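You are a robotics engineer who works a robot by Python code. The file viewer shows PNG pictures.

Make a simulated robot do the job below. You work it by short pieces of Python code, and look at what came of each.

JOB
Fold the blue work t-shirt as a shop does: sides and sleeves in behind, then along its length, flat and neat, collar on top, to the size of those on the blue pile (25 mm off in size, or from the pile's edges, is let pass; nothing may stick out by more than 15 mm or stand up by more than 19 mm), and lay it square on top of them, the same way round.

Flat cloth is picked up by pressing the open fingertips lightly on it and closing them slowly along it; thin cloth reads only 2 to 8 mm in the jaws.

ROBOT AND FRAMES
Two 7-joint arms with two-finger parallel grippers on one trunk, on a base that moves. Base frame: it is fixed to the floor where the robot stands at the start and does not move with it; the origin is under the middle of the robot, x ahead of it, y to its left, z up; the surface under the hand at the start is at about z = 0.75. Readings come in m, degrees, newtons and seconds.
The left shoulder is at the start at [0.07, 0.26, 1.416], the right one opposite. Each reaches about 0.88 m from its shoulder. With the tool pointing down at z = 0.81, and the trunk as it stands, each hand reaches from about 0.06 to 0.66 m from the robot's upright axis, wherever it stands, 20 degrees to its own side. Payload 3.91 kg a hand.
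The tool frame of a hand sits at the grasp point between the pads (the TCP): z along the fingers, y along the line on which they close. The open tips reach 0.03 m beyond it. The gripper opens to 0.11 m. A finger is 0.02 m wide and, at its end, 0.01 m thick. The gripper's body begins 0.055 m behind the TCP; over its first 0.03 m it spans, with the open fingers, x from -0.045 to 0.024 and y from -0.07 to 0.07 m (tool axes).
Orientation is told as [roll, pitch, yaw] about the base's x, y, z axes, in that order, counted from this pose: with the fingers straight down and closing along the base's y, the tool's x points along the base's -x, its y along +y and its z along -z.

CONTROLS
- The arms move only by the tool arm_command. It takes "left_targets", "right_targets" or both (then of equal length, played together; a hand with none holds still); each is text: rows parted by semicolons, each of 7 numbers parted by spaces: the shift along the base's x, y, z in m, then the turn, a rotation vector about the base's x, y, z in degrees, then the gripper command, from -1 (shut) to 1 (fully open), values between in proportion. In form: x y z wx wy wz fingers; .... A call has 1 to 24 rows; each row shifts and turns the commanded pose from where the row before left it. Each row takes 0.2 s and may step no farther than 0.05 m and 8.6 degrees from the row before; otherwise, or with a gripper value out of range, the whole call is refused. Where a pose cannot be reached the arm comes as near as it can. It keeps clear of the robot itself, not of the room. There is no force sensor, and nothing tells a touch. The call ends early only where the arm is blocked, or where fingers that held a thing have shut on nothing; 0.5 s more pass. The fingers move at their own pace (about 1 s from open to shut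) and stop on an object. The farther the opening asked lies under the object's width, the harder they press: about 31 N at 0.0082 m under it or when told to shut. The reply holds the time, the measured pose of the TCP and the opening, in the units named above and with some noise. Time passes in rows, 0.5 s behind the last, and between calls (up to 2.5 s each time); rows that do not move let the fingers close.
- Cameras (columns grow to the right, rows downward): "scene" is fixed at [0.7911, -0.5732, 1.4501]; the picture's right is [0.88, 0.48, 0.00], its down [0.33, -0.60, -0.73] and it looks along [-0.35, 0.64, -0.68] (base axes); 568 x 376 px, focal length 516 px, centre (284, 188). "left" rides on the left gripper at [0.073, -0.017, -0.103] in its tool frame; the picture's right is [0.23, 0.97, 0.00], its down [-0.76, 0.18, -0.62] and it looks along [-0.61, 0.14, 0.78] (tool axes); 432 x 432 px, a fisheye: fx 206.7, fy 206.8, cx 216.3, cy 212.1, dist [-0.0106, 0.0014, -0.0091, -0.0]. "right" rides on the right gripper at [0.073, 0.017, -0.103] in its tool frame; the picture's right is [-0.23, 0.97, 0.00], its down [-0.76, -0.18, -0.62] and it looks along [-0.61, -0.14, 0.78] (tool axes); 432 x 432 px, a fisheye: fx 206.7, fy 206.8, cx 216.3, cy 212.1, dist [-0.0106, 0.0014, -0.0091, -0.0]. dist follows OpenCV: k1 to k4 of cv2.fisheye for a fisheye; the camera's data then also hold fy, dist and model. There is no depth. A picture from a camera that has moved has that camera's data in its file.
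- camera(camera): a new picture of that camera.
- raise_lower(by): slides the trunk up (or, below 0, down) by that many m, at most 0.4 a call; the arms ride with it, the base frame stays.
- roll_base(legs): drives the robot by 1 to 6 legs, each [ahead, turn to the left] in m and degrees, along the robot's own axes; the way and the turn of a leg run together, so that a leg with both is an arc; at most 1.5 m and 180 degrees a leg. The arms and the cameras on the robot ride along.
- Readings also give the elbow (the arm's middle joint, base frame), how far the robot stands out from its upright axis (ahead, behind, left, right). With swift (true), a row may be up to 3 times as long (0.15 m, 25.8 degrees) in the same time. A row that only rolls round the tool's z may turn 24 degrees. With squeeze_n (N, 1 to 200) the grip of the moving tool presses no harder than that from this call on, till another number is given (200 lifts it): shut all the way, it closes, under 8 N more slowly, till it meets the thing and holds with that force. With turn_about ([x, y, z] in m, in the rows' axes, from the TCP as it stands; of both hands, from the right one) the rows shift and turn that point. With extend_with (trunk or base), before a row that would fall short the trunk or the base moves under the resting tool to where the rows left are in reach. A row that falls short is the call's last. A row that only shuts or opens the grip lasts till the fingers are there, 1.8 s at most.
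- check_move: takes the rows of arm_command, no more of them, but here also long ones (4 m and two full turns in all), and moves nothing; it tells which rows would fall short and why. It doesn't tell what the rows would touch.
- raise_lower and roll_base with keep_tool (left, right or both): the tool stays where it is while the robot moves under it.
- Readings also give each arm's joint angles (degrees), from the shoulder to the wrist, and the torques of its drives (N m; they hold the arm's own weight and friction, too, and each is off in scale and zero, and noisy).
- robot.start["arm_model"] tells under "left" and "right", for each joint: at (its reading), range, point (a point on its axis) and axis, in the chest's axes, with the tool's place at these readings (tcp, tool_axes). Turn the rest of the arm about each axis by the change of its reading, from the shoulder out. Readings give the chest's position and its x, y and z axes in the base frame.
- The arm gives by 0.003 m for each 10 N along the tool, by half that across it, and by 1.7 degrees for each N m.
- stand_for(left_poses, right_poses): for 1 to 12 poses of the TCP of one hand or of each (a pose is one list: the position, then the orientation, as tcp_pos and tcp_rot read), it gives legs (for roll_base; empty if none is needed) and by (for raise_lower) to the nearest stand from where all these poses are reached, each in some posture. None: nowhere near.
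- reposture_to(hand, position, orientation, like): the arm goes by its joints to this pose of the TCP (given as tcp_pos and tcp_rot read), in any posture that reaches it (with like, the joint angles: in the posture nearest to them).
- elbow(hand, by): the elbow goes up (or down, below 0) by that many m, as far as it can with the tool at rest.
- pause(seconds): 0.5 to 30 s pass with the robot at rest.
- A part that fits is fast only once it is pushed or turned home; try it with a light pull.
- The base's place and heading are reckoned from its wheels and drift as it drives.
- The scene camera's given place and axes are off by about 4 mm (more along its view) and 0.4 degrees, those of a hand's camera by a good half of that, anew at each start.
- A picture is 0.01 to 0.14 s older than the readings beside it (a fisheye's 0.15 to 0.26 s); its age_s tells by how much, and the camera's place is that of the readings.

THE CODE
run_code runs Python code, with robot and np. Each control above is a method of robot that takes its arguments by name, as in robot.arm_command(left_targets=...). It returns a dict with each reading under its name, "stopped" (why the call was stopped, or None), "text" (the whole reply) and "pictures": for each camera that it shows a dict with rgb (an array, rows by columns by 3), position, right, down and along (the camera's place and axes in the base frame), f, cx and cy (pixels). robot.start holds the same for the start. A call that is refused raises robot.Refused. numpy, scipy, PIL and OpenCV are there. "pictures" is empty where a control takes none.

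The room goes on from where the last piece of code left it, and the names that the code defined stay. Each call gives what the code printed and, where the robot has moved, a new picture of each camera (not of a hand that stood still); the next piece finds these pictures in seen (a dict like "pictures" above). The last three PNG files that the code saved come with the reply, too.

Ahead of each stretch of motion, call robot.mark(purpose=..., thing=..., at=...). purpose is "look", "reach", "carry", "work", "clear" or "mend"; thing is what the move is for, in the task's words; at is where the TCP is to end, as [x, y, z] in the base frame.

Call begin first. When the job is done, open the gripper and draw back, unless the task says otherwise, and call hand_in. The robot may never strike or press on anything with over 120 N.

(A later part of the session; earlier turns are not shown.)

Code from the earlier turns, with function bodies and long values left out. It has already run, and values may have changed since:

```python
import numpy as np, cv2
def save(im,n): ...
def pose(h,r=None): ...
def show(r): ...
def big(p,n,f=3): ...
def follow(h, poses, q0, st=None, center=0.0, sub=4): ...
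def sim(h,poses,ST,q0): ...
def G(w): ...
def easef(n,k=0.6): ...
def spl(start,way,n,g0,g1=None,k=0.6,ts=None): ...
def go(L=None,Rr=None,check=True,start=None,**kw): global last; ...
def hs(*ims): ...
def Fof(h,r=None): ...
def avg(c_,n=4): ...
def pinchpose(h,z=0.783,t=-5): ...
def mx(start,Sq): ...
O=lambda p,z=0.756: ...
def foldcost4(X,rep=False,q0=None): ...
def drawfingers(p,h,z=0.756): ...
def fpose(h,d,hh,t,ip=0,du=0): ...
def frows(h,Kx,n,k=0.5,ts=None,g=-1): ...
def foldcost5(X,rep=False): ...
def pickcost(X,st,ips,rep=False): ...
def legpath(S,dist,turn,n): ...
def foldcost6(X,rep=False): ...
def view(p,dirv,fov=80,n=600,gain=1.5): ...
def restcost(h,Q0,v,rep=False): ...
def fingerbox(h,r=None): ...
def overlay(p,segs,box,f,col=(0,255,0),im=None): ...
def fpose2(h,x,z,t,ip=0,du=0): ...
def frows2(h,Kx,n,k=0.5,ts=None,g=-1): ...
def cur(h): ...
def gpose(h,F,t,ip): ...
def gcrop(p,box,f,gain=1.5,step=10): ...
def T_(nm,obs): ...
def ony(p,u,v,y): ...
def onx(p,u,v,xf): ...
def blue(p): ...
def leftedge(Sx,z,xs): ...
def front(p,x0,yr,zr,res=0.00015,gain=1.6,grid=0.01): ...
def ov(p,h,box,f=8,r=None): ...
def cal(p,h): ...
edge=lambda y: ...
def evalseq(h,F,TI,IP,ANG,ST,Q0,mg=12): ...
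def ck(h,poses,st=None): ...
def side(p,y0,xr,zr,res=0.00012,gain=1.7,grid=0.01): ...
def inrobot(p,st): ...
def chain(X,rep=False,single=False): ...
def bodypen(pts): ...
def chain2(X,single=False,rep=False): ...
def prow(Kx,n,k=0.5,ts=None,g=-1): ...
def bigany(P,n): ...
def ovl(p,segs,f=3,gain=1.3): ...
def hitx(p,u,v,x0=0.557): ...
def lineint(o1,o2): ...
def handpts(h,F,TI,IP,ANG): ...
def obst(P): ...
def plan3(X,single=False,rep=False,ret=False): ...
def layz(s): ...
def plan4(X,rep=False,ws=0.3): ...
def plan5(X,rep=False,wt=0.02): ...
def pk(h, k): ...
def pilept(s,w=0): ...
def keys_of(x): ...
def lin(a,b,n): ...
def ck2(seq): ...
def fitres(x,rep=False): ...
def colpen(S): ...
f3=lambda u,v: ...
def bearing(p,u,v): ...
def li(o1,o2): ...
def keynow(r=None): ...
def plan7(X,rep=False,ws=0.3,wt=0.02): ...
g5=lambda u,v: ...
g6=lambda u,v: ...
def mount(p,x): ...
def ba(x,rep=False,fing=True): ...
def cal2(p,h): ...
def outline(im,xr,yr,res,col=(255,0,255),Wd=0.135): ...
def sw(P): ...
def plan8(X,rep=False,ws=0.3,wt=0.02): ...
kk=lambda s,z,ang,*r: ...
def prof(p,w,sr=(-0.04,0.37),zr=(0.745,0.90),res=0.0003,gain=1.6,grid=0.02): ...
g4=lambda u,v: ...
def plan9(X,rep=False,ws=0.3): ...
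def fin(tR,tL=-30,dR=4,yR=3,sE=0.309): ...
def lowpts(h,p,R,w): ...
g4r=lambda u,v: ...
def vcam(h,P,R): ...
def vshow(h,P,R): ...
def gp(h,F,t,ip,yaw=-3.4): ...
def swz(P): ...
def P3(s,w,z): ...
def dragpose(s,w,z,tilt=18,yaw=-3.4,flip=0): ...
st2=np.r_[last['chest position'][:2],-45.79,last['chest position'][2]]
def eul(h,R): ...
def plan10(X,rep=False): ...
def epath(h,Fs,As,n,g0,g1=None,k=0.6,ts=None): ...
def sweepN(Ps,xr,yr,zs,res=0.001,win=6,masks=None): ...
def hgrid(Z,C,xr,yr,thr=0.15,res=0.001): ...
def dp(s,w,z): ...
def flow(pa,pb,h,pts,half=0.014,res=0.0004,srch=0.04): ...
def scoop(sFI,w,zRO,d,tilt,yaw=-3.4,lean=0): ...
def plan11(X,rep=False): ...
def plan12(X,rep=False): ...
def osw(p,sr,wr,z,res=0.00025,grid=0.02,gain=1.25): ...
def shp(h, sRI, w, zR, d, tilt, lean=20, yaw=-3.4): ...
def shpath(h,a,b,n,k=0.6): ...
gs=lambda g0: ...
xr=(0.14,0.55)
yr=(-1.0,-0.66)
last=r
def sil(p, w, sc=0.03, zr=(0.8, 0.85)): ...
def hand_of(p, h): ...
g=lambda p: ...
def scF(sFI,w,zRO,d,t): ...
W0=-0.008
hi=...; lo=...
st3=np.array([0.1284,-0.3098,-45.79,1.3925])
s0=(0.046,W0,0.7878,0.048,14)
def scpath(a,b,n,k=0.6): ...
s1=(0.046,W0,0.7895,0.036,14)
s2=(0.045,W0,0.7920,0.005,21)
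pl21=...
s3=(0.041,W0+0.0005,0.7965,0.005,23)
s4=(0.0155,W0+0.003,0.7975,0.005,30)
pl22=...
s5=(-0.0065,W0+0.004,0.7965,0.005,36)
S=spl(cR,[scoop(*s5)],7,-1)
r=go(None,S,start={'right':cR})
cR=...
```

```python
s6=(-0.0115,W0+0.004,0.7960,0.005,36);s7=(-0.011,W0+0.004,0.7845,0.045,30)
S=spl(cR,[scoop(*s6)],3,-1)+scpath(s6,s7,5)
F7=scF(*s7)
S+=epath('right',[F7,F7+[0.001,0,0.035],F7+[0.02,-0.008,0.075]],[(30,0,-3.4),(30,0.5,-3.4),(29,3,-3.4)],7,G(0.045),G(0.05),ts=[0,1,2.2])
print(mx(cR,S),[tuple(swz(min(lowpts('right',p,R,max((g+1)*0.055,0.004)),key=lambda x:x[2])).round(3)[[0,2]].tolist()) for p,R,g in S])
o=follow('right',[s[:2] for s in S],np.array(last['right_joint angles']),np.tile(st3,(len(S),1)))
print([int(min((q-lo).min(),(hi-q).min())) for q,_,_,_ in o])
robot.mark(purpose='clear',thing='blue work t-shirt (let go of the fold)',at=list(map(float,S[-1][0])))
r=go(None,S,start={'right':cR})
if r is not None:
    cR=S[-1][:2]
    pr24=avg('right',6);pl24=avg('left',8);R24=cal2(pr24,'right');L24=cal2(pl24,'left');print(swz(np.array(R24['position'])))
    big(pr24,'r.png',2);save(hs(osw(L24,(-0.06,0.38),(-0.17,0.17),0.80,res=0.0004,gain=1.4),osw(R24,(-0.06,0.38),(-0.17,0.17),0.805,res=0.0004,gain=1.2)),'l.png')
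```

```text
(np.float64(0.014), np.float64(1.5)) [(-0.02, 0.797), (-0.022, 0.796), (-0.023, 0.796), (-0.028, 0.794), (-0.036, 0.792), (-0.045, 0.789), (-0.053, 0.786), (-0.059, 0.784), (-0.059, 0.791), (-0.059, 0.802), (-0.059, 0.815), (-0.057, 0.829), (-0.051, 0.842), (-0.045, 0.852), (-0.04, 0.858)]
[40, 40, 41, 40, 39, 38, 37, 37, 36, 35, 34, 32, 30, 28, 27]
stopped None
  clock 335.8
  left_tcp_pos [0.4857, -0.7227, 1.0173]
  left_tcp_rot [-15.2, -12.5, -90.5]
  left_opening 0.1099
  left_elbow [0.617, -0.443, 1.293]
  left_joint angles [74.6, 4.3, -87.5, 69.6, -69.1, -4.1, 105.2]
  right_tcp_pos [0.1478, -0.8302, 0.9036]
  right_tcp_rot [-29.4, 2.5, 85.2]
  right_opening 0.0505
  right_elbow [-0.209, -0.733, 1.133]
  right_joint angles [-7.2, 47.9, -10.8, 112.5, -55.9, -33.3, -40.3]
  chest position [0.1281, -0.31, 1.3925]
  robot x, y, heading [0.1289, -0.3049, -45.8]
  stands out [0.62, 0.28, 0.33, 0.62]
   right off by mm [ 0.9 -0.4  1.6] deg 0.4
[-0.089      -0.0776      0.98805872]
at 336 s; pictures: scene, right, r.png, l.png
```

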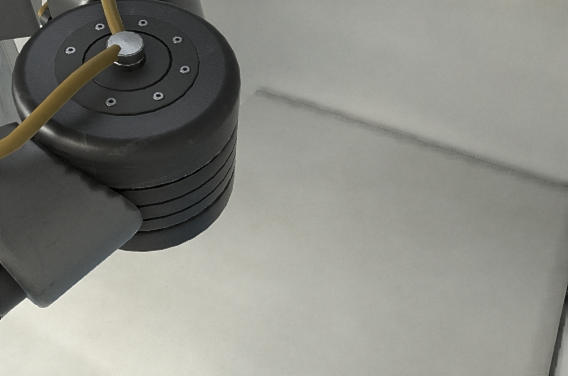

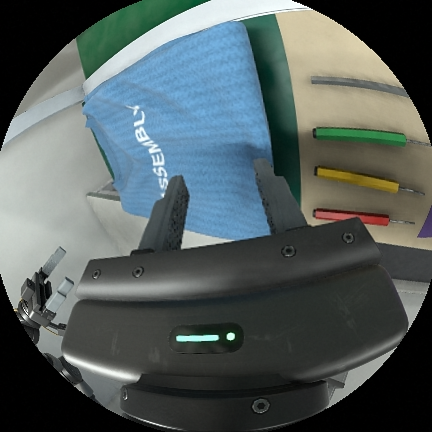

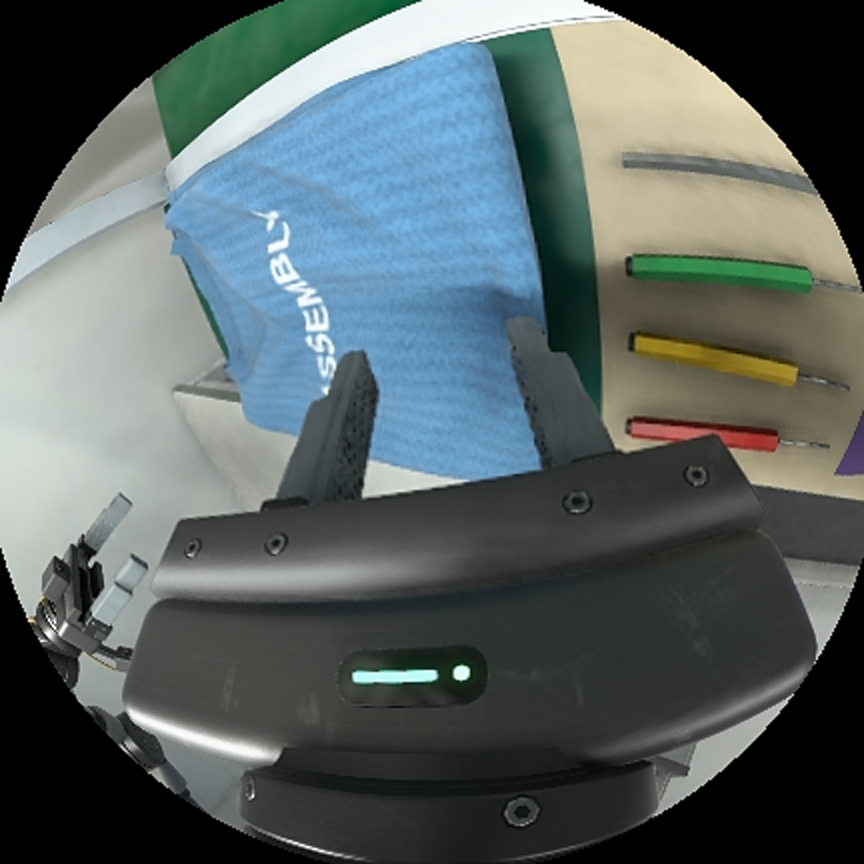

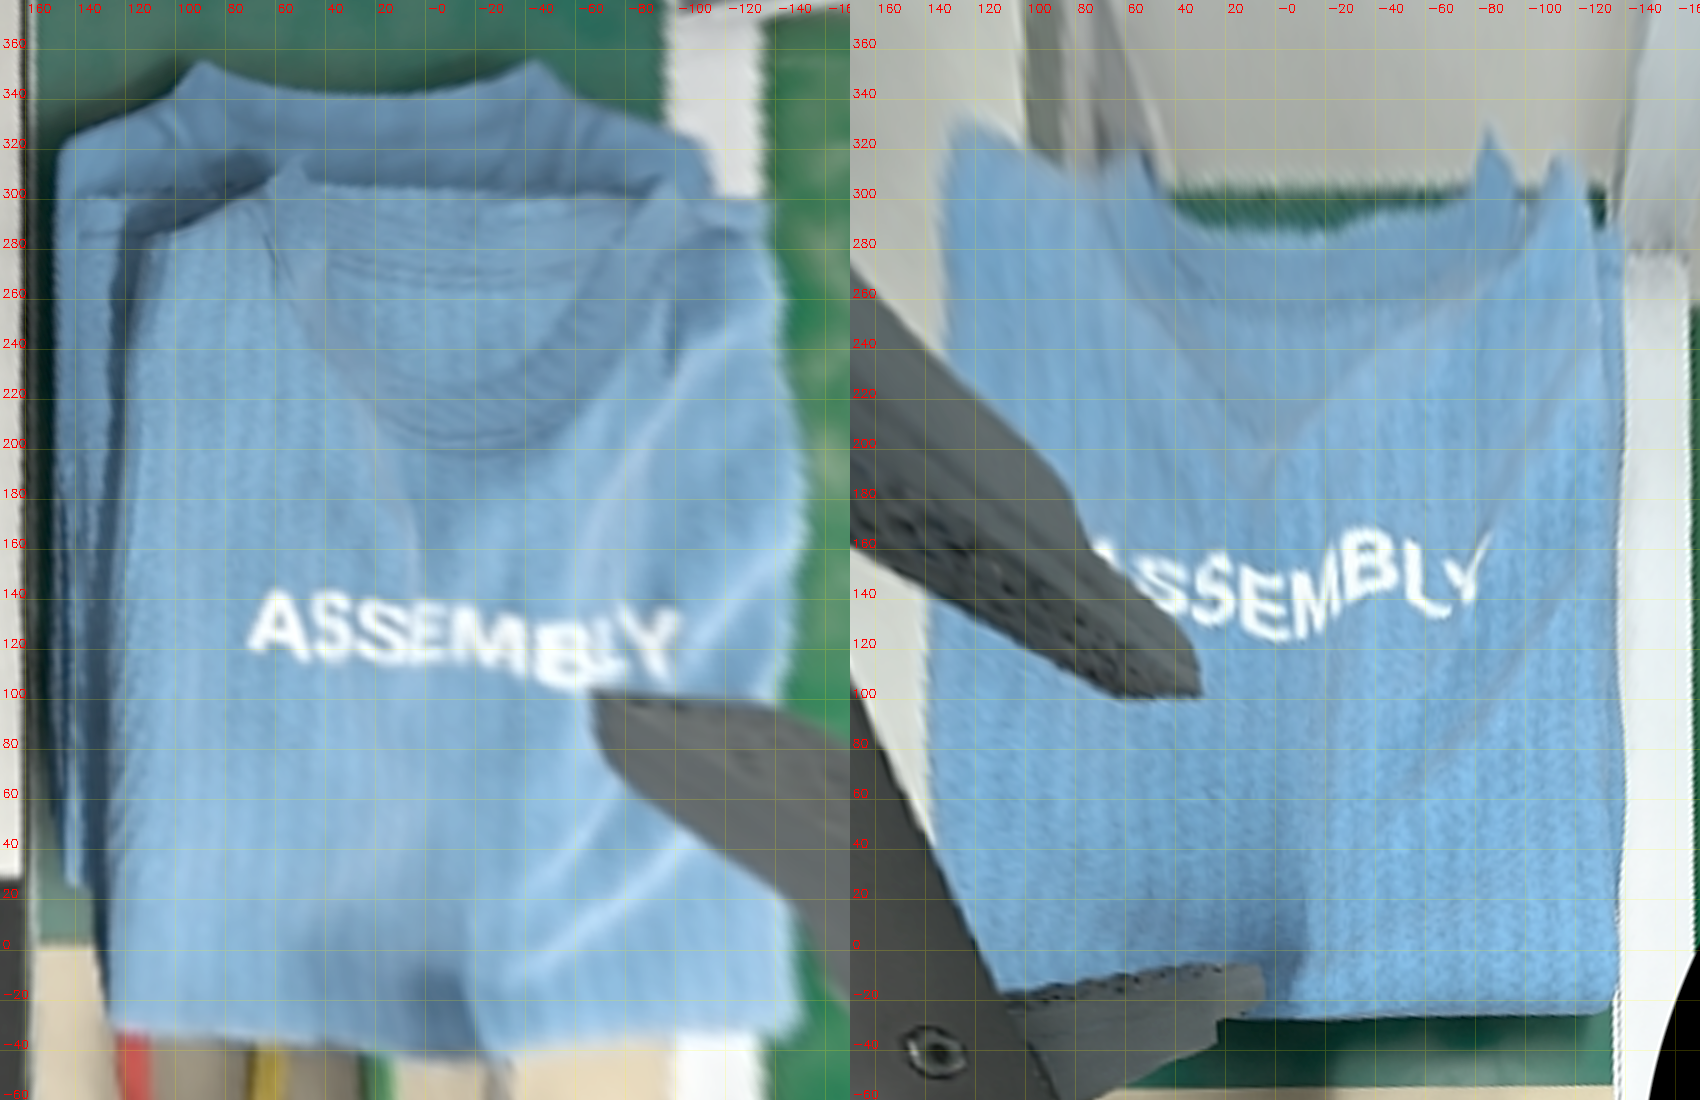

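```python
FR=swz(Fof('right'));AR=eul('right',pose('right')[1])
Fs=cR[0]+0.03*cR[1].apply([0,0,-1])
S=epath('right',[Fs,P3(0.13,-0.07,0.925),P3(0.268,-0.116,0.952)],[(29,3,-3.4),(28,15,-3.4),(12,22,-3.4)],14,G(0.05),G(0.05),ts=[0,1,2])
o=sim('right',[s[:2] for s in S[::2]]+[S[-1][:2]],st3,np.array(last['right_joint angles']))
print(mx(cR,S))
robot.mark(purpose='mend',thing='blue work t-shirt (right shoulder of the top half)',at=list(map(float,S[-1][0]-[0,0,0.09])))
r=go(None,S,start={'right':cR})
if r is not None:
    pr25=avg('right',6)
    r=robot.raise_lower(by=-0.09);last=r;show(r)
    pr26=avg('right',8);pl26=avg('left',8);R26=cal2(pr26,'right');L26=cal2(pl26,'left');print(swz(np.array(R26['position'])),swz(np.array(L26['position'])))
    save(hs(osw(L26,(0.16,0.37),(0.0,0.17),0.80,res=0.00022,gain=1.6,grid=0.01),osw(R26,(0.16,0.37),(-0.17,0.0),0.80,res=0.00022,gain=1.2,grid=0.01)),'o.png')
    big(pl26,'l.png',2);big(pr26,'r.png',2)
```

```text
r [ 0.16 -0.83  0.91] -45 [ -5  47 -12 112 -57 -35 -39] err 0 margin 27 el [-0.2  -0.74  1.13] rel [ 0.08 -0.53 -0.26]
r [ 0.19 -0.85  0.92] -45 [  2  45 -15 112 -60 -41 -36] err 0 margin 24 el [-0.17 -0.75  1.12] rel [ 0.11 -0.52 -0.27]
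r [ 0.23 -0.87  0.94] -45 [ 10  40 -18 109 -63 -48 -33] err 0 margin 21 el [-0.12 -0.77  1.11] rel [ 0.15 -0.5  -0.28]
r [ 0.28 -0.89  0.95] -45 [ 19  35 -22 104 -66 -54 -32] err 0 margin 18 el [-0.07 -0.78  1.1 ] rel [ 0.2  -0.47 -0.29]
r [ 0.34 -0.91  0.96] -45 [ 29  29 -26  95 -70 -61 -31] err 0 margin 14 el [-0.   -0.79  1.11] rel [ 0.26 -0.43 -0.28]
r [ 0.38 -0.93  0.97] -45 [ 38  22 -30  83 -74 -67 -30] err 0 margin 10 el [ 0.07 -0.8   1.13] rel [ 0.31 -0.39 -0.26]
r [ 0.42 -0.94  0.98] -45 [ 46  17 -33  71 -73 -70 -33] err 0 margin 11 el [ 0.12 -0.81  1.15] rel [ 0.35 -0.36 -0.24]
r [ 0.43 -0.94  0.98] -45 [ 48  15 -35  66 -72 -71 -35] err 0 margin 12 el [ 0.13 -0.81  1.16] rel [ 0.36 -0.34 -0.23]
(np.float64(0.028), np.float64(3.2))
stopped None
  clock 339.0
  left_tcp_pos [0.4863, -0.7226, 1.017]
  left_tcp_rot [-15.3, -12.6, -90.5]
  left_opening 0.1099
  left_elbow [0.617, -0.443, 1.293]
  left_joint angles [74.5, 4.3, -87.5, 69.5, -69.0, -4.1, 105.1]
  right_tcp_pos [0.4286, -0.9419, 0.9804]
  right_tcp_rot [-13.2, 21.7, 81.7]
  right_opening 0.0505
  right_elbow [0.133, -0.807, 1.162]
  right_joint angles [47.4, 15.3, -33.8, 67.1, -70.9, -71.5, -35.5]
  chest position [0.1289, -0.3098, 1.3931]
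  robot x, y, heading [0.1289, -0.3049, -45.8]
  stands out [0.71, 0.28, 0.33, 0.42]
   right off by mm [1.1 0.2 1.2] deg 0.3
stopped None
  clock 340.7
  left_tcp_pos [0.4854, -0.7219, 0.9281]
  left_tcp_rot [-15.2, -12.6, -90.5]
  left_opening 0.1099
  left_elbow [0.618, -0.442, 1.203]
  left_joint angles [74.7, 4.4, -87.6, 69.8, -69.0, -4.0, 105.4]
  right_tcp_pos [0.4279, -0.9418, 0.8913]
  right_tcp_rot [-13.4, 21.8, 81.6]
  right_opening 0.0505
  right_elbow [0.132, -0.807, 1.071]
  right_joint angles [47.3, 15.3, -33.6, 67.3, -71.0, -71.5, -35.5]
  chest position [0.1279, -0.3093, 1.3026]
  robot x, y, heading [0.1289, -0.3049, -45.8]
  stands out [0.7, 0.28, 0.33, 0.42]
[ 0.2211     -0.1333      1.00728336] [0.3137     0.2137     1.01234655]
at 341 s; pictures: scene, right, left, o.png, l.png, r.png
```

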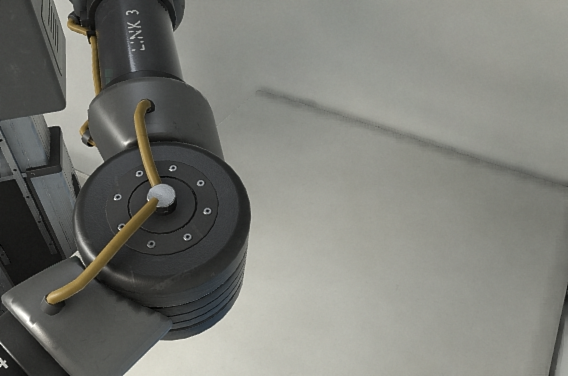

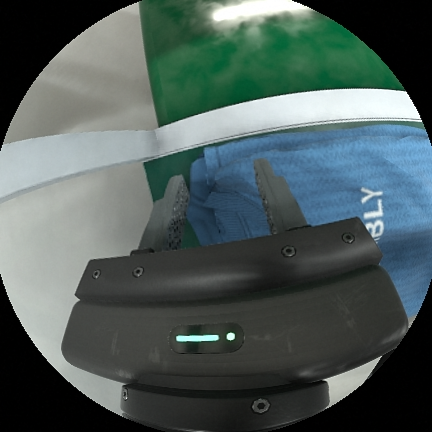

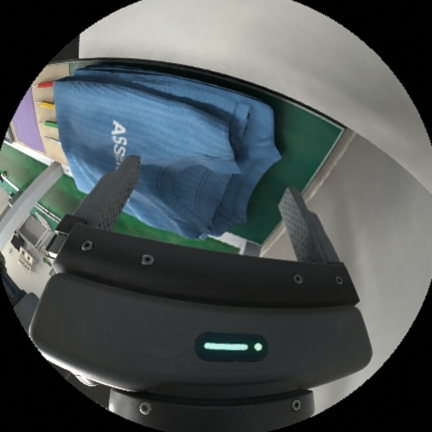

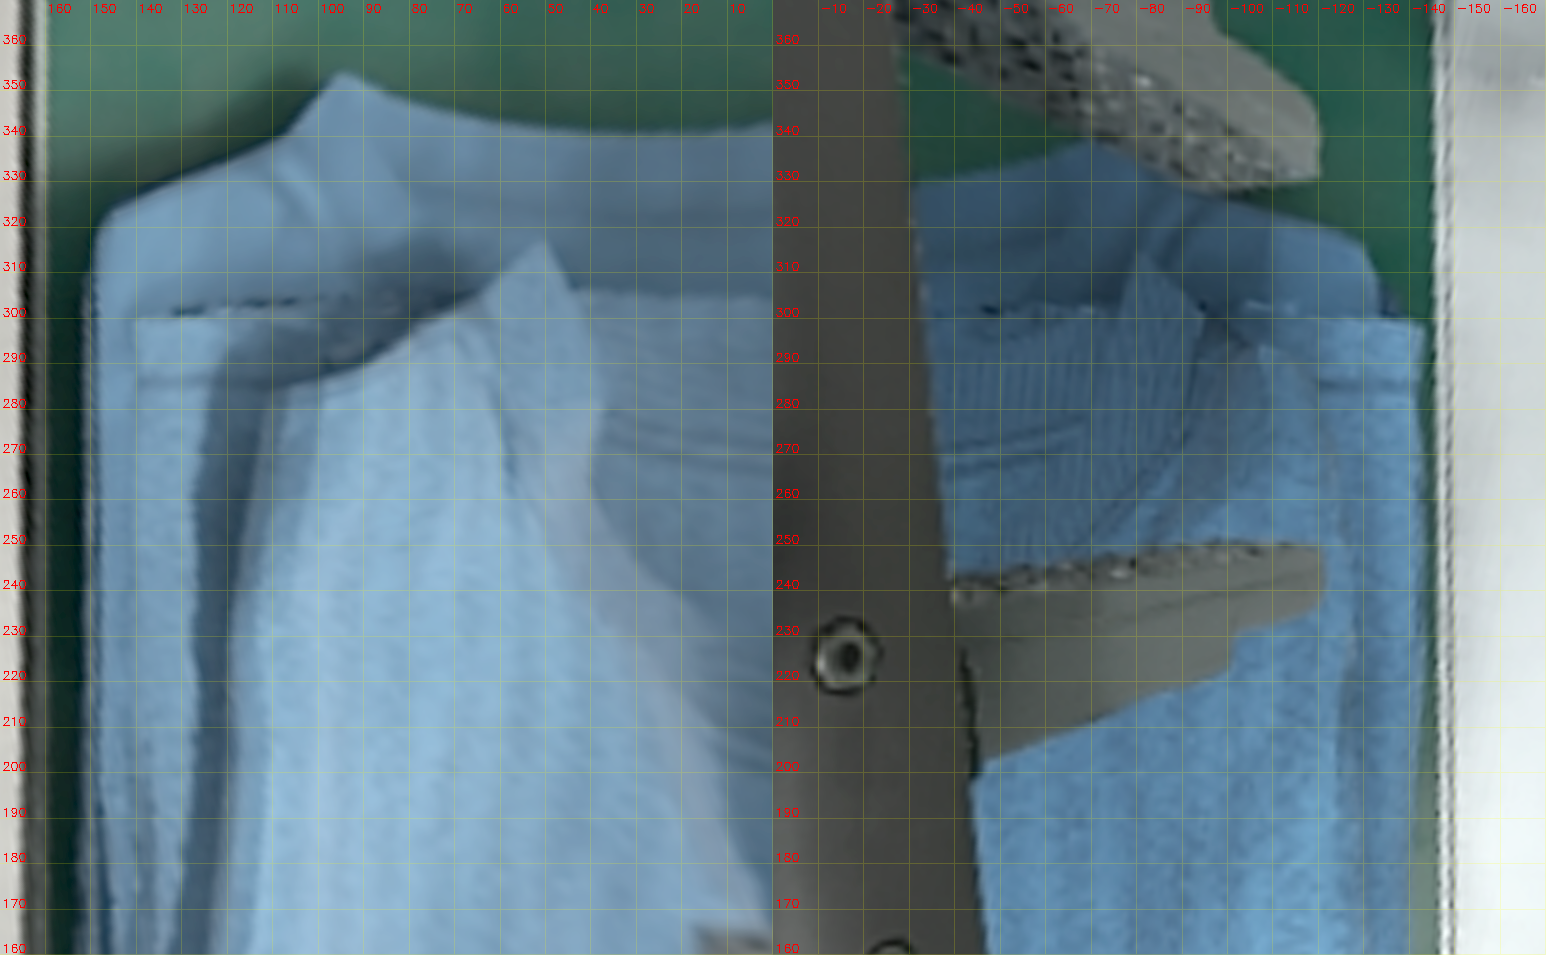

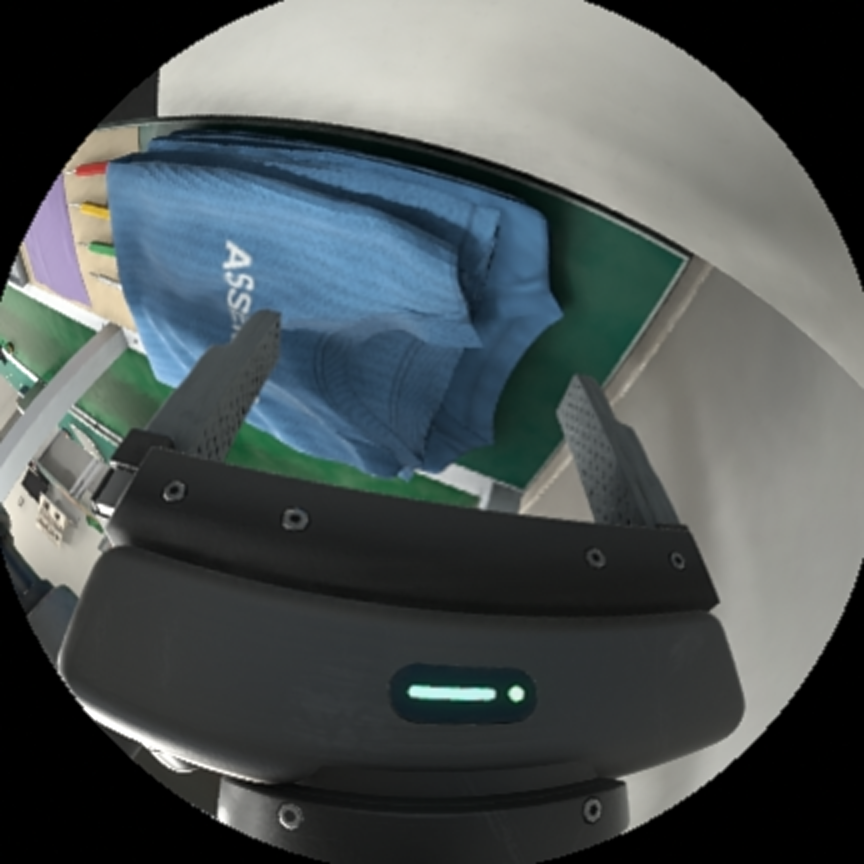

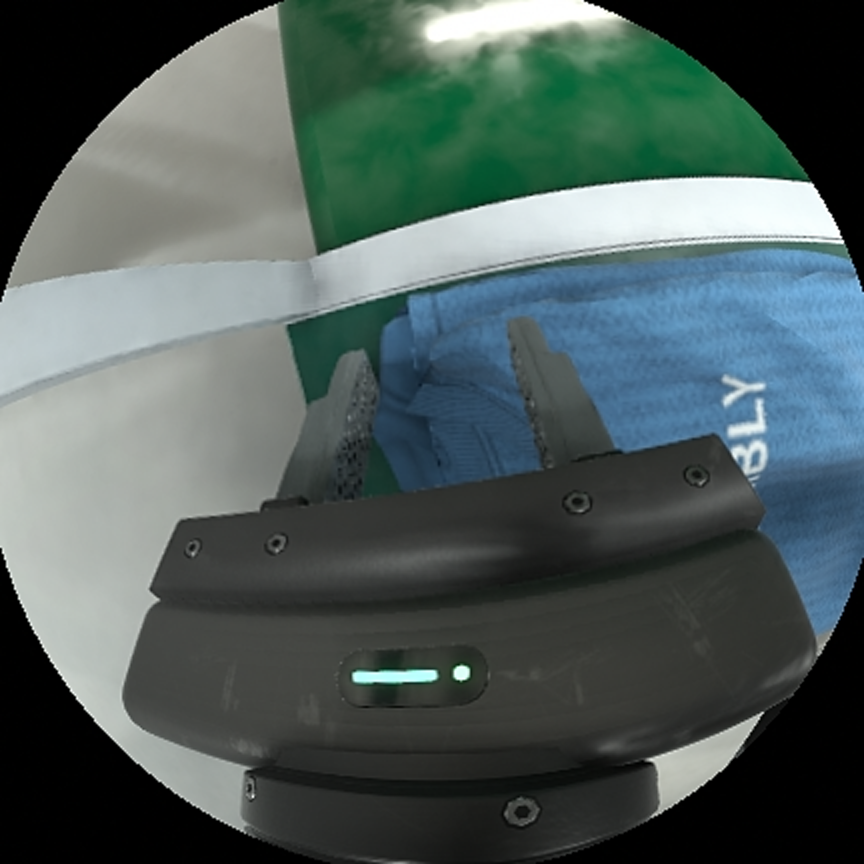

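```python
R25=cal2(pr25,'right')
zs=np.arange(0.785,0.845,0.001)
Z,C=sweepN([L24,L26,R25,R26,R24],xr,yr,zs,win=6)
hgrid(Z,C,xr,yr,thr=0.2)
save(hs(*[osw(p,(0.22,0.33),(0.03,0.16),0.82,res=0.00022,gain=1.6,grid=0.01) for p in (L24,L26,R24)]),'o.png')
save(hs(*[osw(p,(0.22,0.33),(-0.16,-0.05),0.815,res=0.00022,gain=1.3,grid=0.01) for p in (R25,R26,R24,L26)]),'r.png')
```

```text
s\w  120  100   80   60   40   20   -0  -20  -40  -60  -80 -100 -120
  340  824  790  833  809  842  821  821    .    .  821    .  788  824
  320  814  789  798  807  842  827  825  814    .    .  787    .  798
  300  836  824  816  844  832  797  797  814  802  803  808  805    .
  280  813  831  810  806  832  824  817  798  801    .  804  813  818
  260  810  808  818  804  831  830  794  797  800  802    .  818  818
  240  808  814  814  814  815  822  794  793  794  814  813  818  813
  220  799  804  810  813  815  808  842  825  817  817  819  813  817
  200  809  810  809  808  815  797  798  813  820  818  810  813  821
  180  809  811  800  807  808  818  810  817  810  818  810  820  821
  160  814  812  808  802  810  820  811  813  822  814  811  822  817
  140  817  813  811  811  811  815  809  828  821  816  816  817  815
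  120  820  814  812  815  812  812  808  811  822  834  815  818  818
  100  821  813  804  817  815  806  805  809  822  820  815  821  815
   80  789  818  813  815  817  815  806  817  818  821  822  820  815
   60  825  818  813  814  815  819  805  814  819  816  821  814  817
   40  829  809  812  812  813  809  805  844  817  818  818  844  844
   20  810  817  814  809  808  806  804  817  817  819  811  812  844
at 341 s; pictures: o.png, r.png
```

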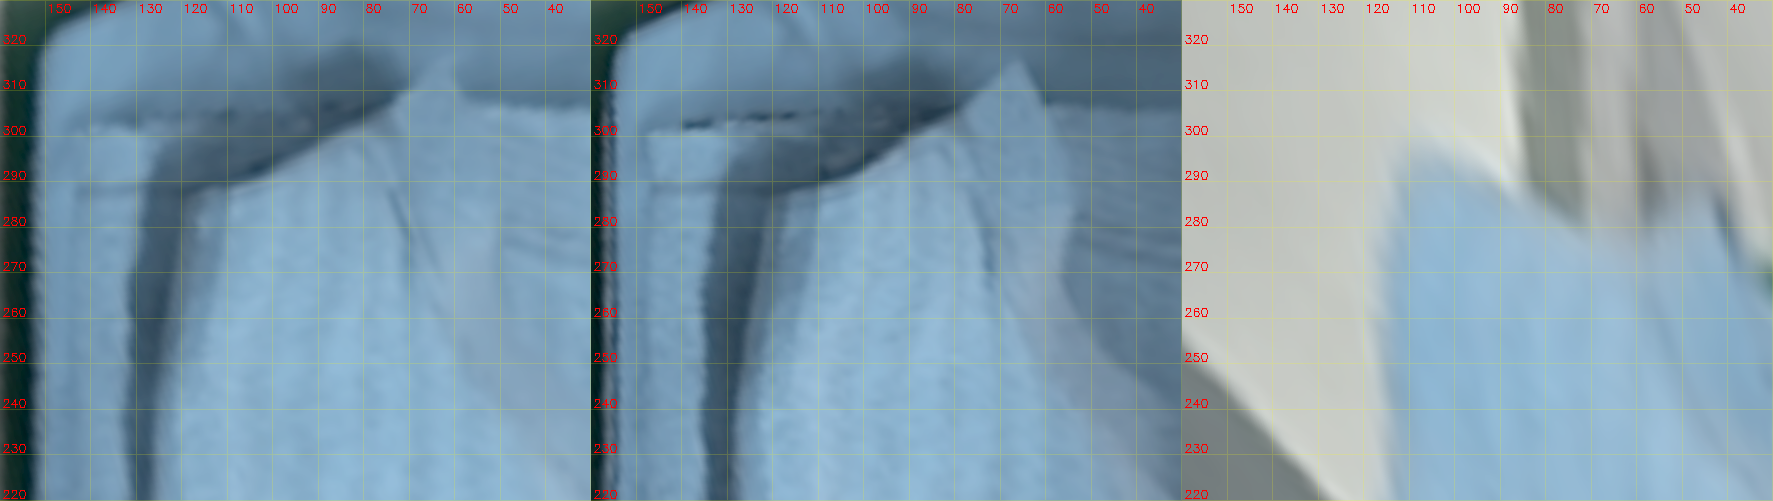

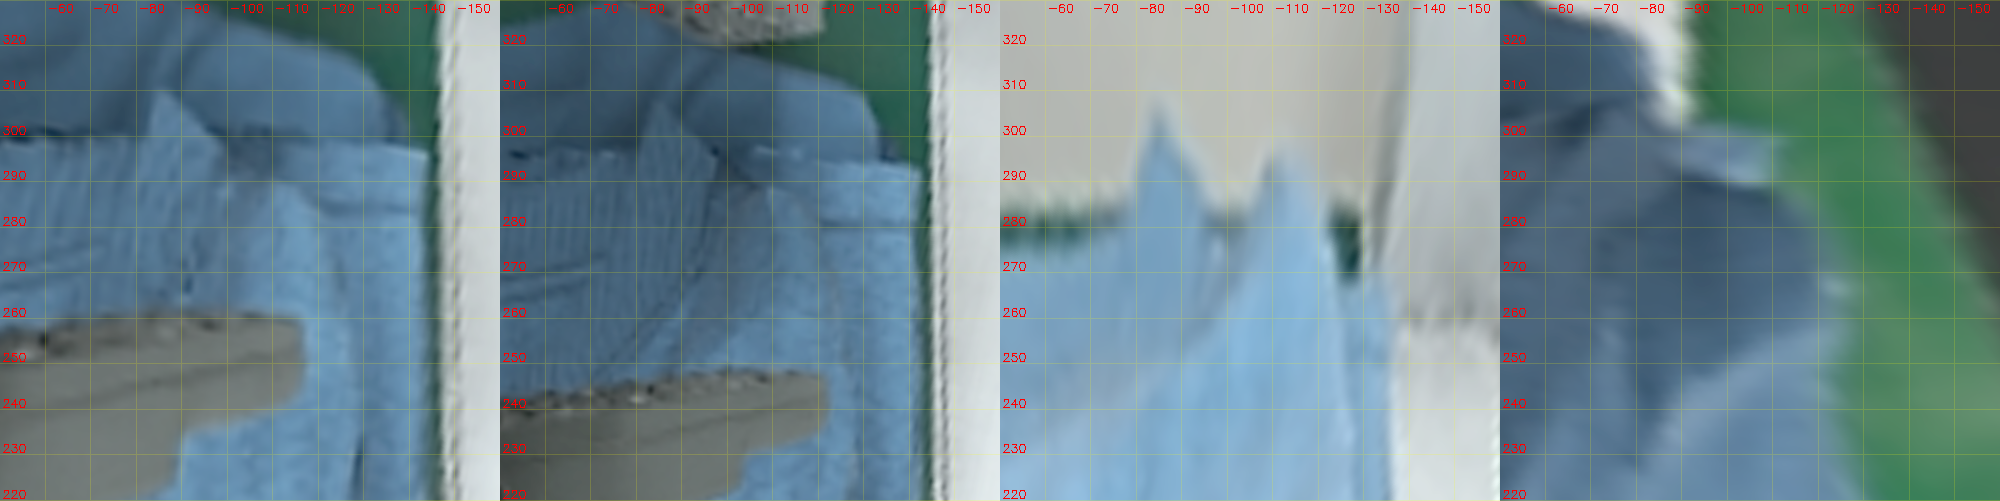

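```python
cL=pose('left');cR=pose('right')
aL=(0.272,0.099,0.8040,0.038,0);aR=(0.269,-0.115,0.8040,0.037,2)
def Fp(h,a): p,R=shp(h,*a);return p+0.03*R.apply([0,0,-1])
FL0,FR0=Fp('left',aL),Fp('right',aR)
SL=epath('left',[Fof('left'),FL0+[0,0.001,0.035],FL0],[tuple(eul('left',cL[1])),(-2,19.5,-3.4),(0,20,-3.4)],11,1,G(0.038),ts=[0,1.4,2.5])
SL=[(p,R,g) for (p,R,_),g in zip(SL,[1+(G(0.038)-1)*x for x in (0.2,0.45,0.7,0.9,1,1,1,1,1,1,1)])]
SR=epath('right',[Fof('right'),FR0+[-0.003,0,0.03],FR0],[tuple(eul('right',cR[1])),(5,20.5,-3.4),(2,20,-3.4)],11,G(0.05),G(0.037),ts=[0,1.3,2.5])
SR=[(p,R,g) for (p,R,_),g in zip(SR,[G(0.05)+(G(0.037)-G(0.05))*x for x in (0.3,0.65,1,1,1,1,1,1,1,1,1)])]
o=sim('right',[s[:2] for s in SR[::3]]+[SR[-1][:2],shp('right',0.317,-0.121,0.812,0.005,6),shp('right',0.315,-0.121,0.811,0.036,9)],st2,np.array(last['right_joint angles']))
print(mx(cL,SL),mx(cR,SR))
robot.mark(purpose='mend',thing='blue work t-shirt (both shoulders of the top half)',at=list(map(float,SL[-1][0])))
r=go(SL,SR,start={'left':cL,'right':cR})
if r is not None:
    cL,cR=SL[-1][:2],SR[-1][:2]
    pl27=avg('left',4);pr27=avg('right',4)
    save(hs(osw(cal2(pl27,'left'),(0.18,0.35),(0.02,0.17),0.805,res=0.00022,gain=1.6,grid=0.01),osw(cal2(pr27,'right'),(0.18,0.35),(-0.17,-0.04),0.805,res=0.00022,gain=1.3,grid=0.01)),'o.png')
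    big(pl27,'l.png',2);big(pr27,'r.png',2)
```

```text
r [ 0.43 -0.94  0.89] -45 [ 48  15 -34  66 -71 -72 -36] err 0 margin 13 el [ 0.14 -0.81  1.07] rel [ 0.36 -0.34 -0.23]
r [ 0.44 -0.94  0.87] -45 [ 51  12 -37  56 -67 -70 -41] err 0 margin 17 el [ 0.16 -0.8   1.09] rel [ 0.38 -0.32 -0.21]
r [ 0.45 -0.94  0.85] -45 [ 54   9 -41  47 -61 -68 -46] err 0 margin 23 el [ 0.18 -0.8   1.1 ] rel [ 0.39 -0.3  -0.2 ]
r [ 0.45 -0.94  0.84] -45 [ 54   8 -44  42 -56 -66 -50] err 0 margin 28 el [ 0.19 -0.79  1.1 ] rel [ 0.39 -0.29 -0.2 ]
r [ 0.45 -0.94  0.83] -45 [ 54   8 -45  41 -55 -65 -51] err 0 margin 29 el [ 0.19 -0.79  1.1 ] rel [ 0.39 -0.29 -0.2 ]
r [ 0.48 -0.95  0.84] -45 [ 57   6 -46  36 -48 -60 -55] err 0 margin 29 el [ 0.21 -0.79  1.11] rel [ 0.4  -0.27 -0.19]
r [ 0.49 -0.95  0.84] -45 [ 57   6 -47  36 -45 -57 -56] err 0 margin 29 el [ 0.21 -0.79  1.11] rel [ 0.4  -0.27 -0.19]
(np.float64(0.012), np.float64(3.0)) (np.float64(0.007), np.float64(1.6))
stopped None
  clock 343.4
  left_tcp_pos [0.4693, -0.731, 0.8319]
  left_tcp_rot [-0.4, -20.0, -93.2]
  left_opening 0.038
  left_elbow [0.588, -0.44, 1.144]
  left_joint angles [65.7, 1.5, -95.8, 70.0, -54.3, -25.6, 101.3]
  right_tcp_pos [0.4515, -0.9437, 0.8327]
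  right_tcp_rot [-2.4, 19.9, 85.5]
  right_opening 0.0366
  right_elbow [0.192, -0.792, 1.1]
  right_joint angles [54.4, 7.9, -44.7, 41.2, -54.9, -65.0, -50.3]
  chest position [0.1281, -0.3099, 1.3026]
  robot x, y, heading [0.1289, -0.3049, -45.8]
  stands out [0.72, 0.28, 0.32, 0.37]
   left off by mm [ 0.3 -0.8 -0.3] deg 0.4
   right off by mm [-0.3 -0.2 -0.1] deg 0.4
at 344 s; pictures: scene, right, left, o.png, l.png, r.png
```

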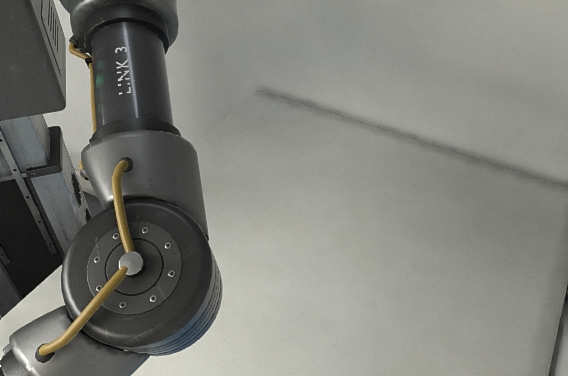

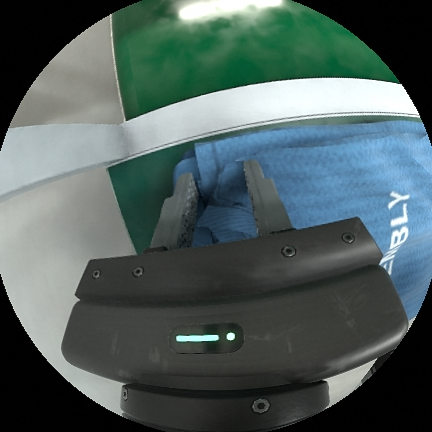

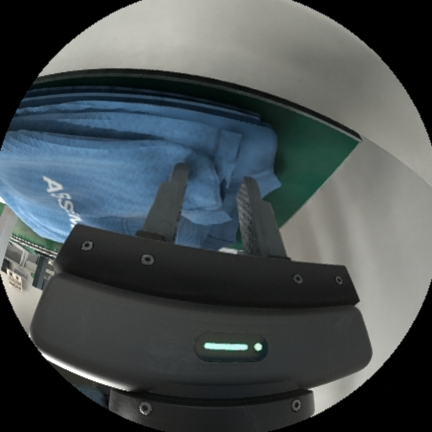

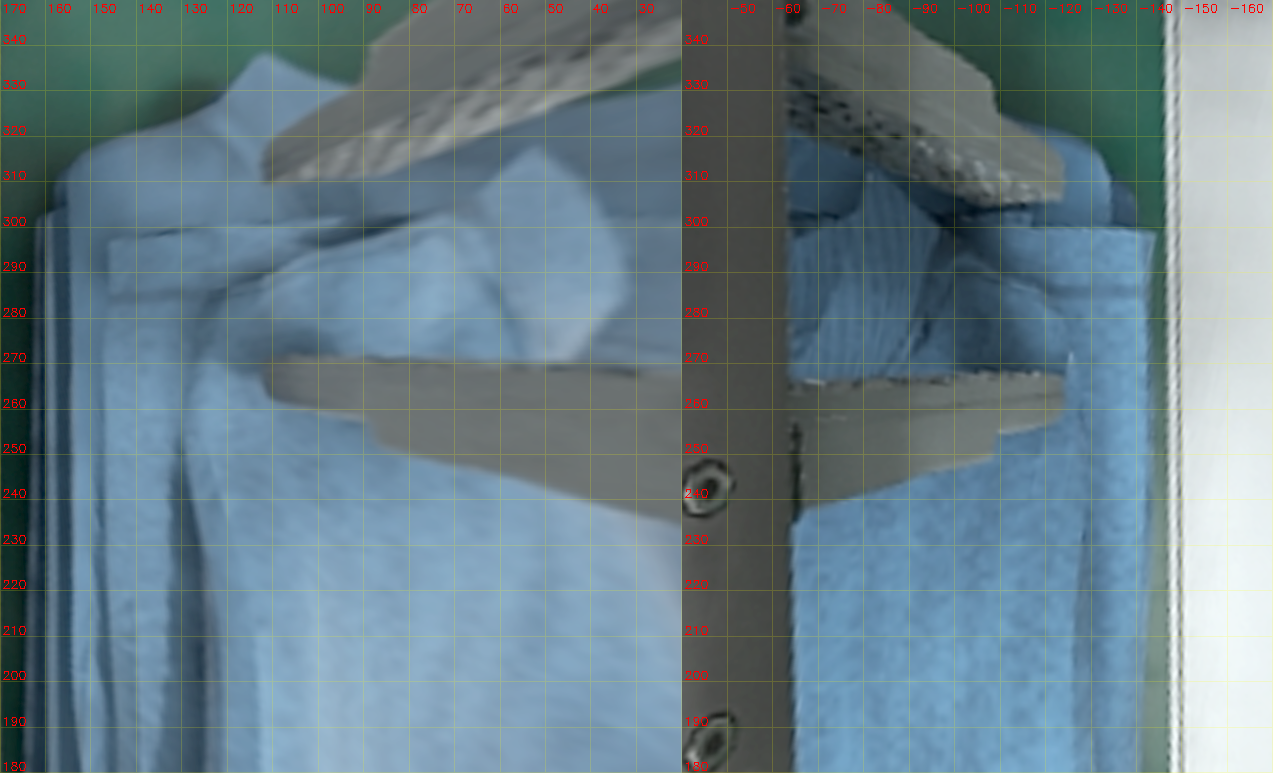

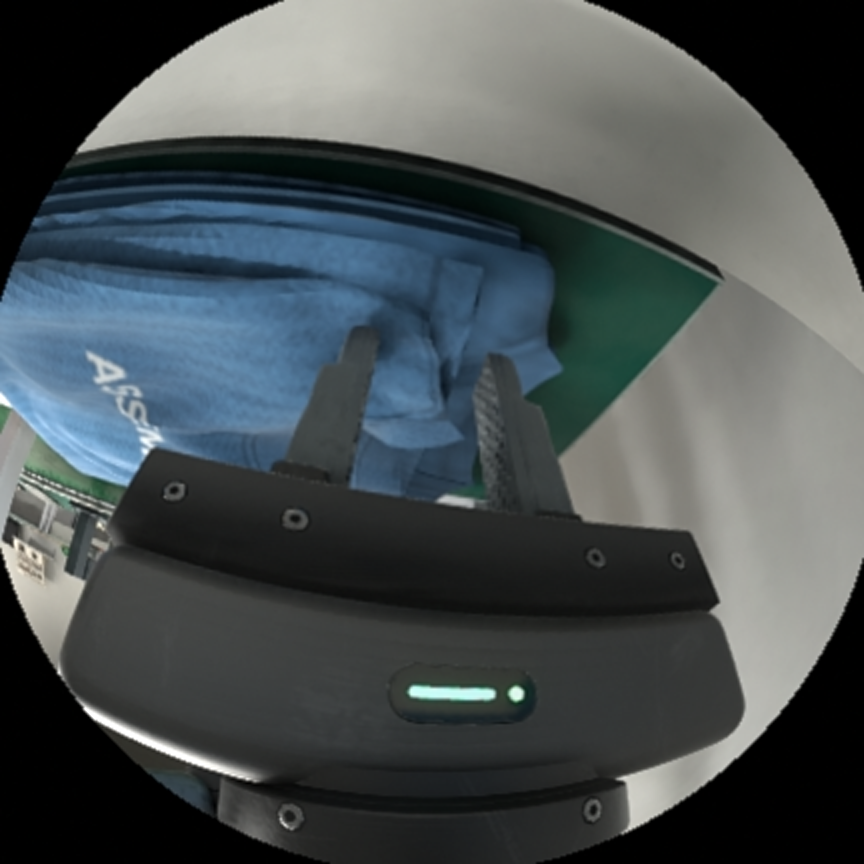

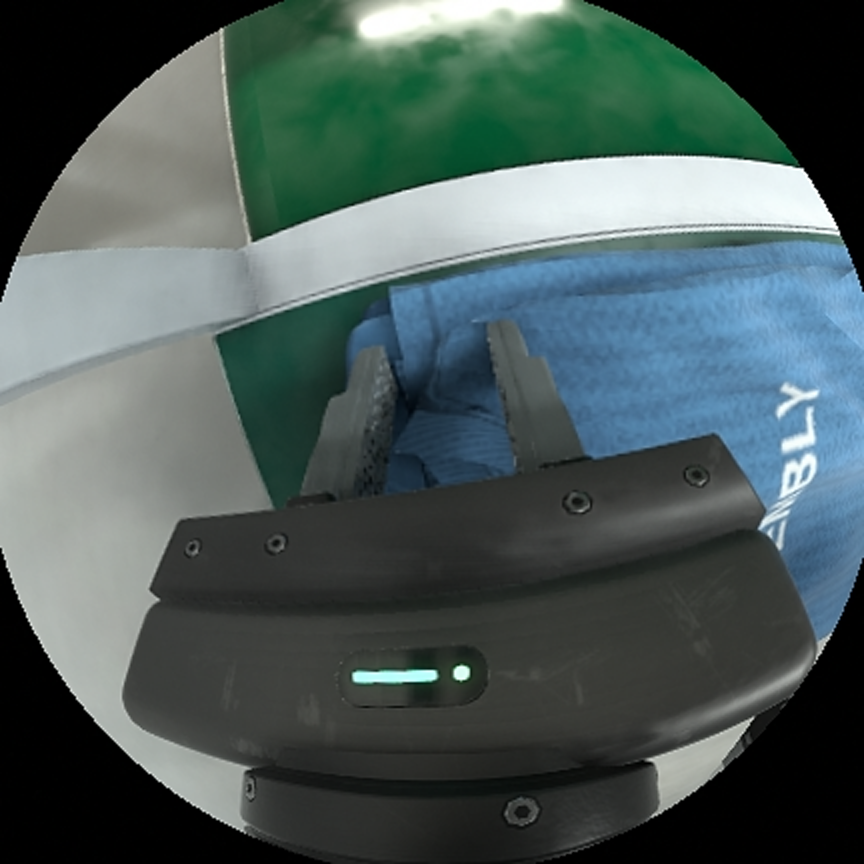

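```python
aL1=(0.272,0.099,0.8040,0.030,2.5);aL2=(0.274,0.099,0.8035,0.005,0)
aR1=(0.269,-0.115,0.8035,0.029,4);aR2=(0.271,-0.115,0.8030,0.005,2)
SL=shpath('left',aL,aL1,2,0.0)+shpath('left',aL1,aL2,5,0.3);SL+=[(*SL[-1][:2],-1)]
SR=shpath('right',aR,aR1,2,0.0)+shpath('right',aR1,aR2,5,0.3);SR+=[(*SR[-1][:2],-1)]
aL3=(0.284,0.101,0.816,0.005,-2);aR3=(0.281,-0.117,0.815,0.005,2)
SL+=spl(SL[-1][:2],[shp('left',*aL3)],4,-1);SR+=spl(SR[-1][:2],[shp('right',*aR3)],4,-1)
print(mx(cL,SL),mx(cR,SR))
robot.mark(purpose='mend',thing='blue work t-shirt (pinch both shoulders)',at=list(map(float,SL[-1][0])))
r=go(SL,SR,start={'left':cL,'right':cR})
if r is not None:
    cL,cR=SL[-1][:2],SR[-1][:2]
    pl28=avg('left',3);pr28=avg('right',3)
    save(hs(osw(cal2(pl28,'left'),(0.18,0.35),(0.02,0.17),0.805,res=0.00022,gain=1.6,grid=0.01),osw(cal2(pr28,'right'),(0.18,0.35),(-0.17,-0.04),0.805,res=0.00022,gain=1.3,grid=0.01)),'o.png')
    big(pl28,'l.png',2);big(pr28,'r.png',2)
```

```text
(np.float64(0.005), np.float64(1.3)) (np.float64(0.005), np.float64(1.0))
stopped None
  clock 347.4
  left_tcp_pos [0.4658, -0.7282, 0.8434]
  left_tcp_rot [-2.0, -20.0, -92.6]
  left_opening 0.002
  left_elbow [0.594, -0.438, 1.15]
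  left_joint angles [66.7, 2.3, -95.2, 72.5, -55.6, -24.6, 103.5]
  right_tcp_pos [0.448, -0.9457, 0.8425]
  right_tcp_rot [-2.0, 19.9, 85.7]
  right_opening 0.0023
  right_elbow [0.189, -0.795, 1.102]
  right_joint angles [54.6, 8.4, -43.1, 42.7, -58.1, -66.6, -48.6]
  chest position [0.128, -0.31, 1.3025]
  robot x, y, heading [0.1289, -0.3049, -45.8]
  stands out [0.72, 0.28, 0.32, 0.38]
   left off by mm [ 0.2 -0.2 -0.7] deg 0.2
   right off by mm [ 0.3 -0.4 -0.8] deg 0.3
at 348 s; pictures: scene, right, left, o.png, l.png, r.png
```

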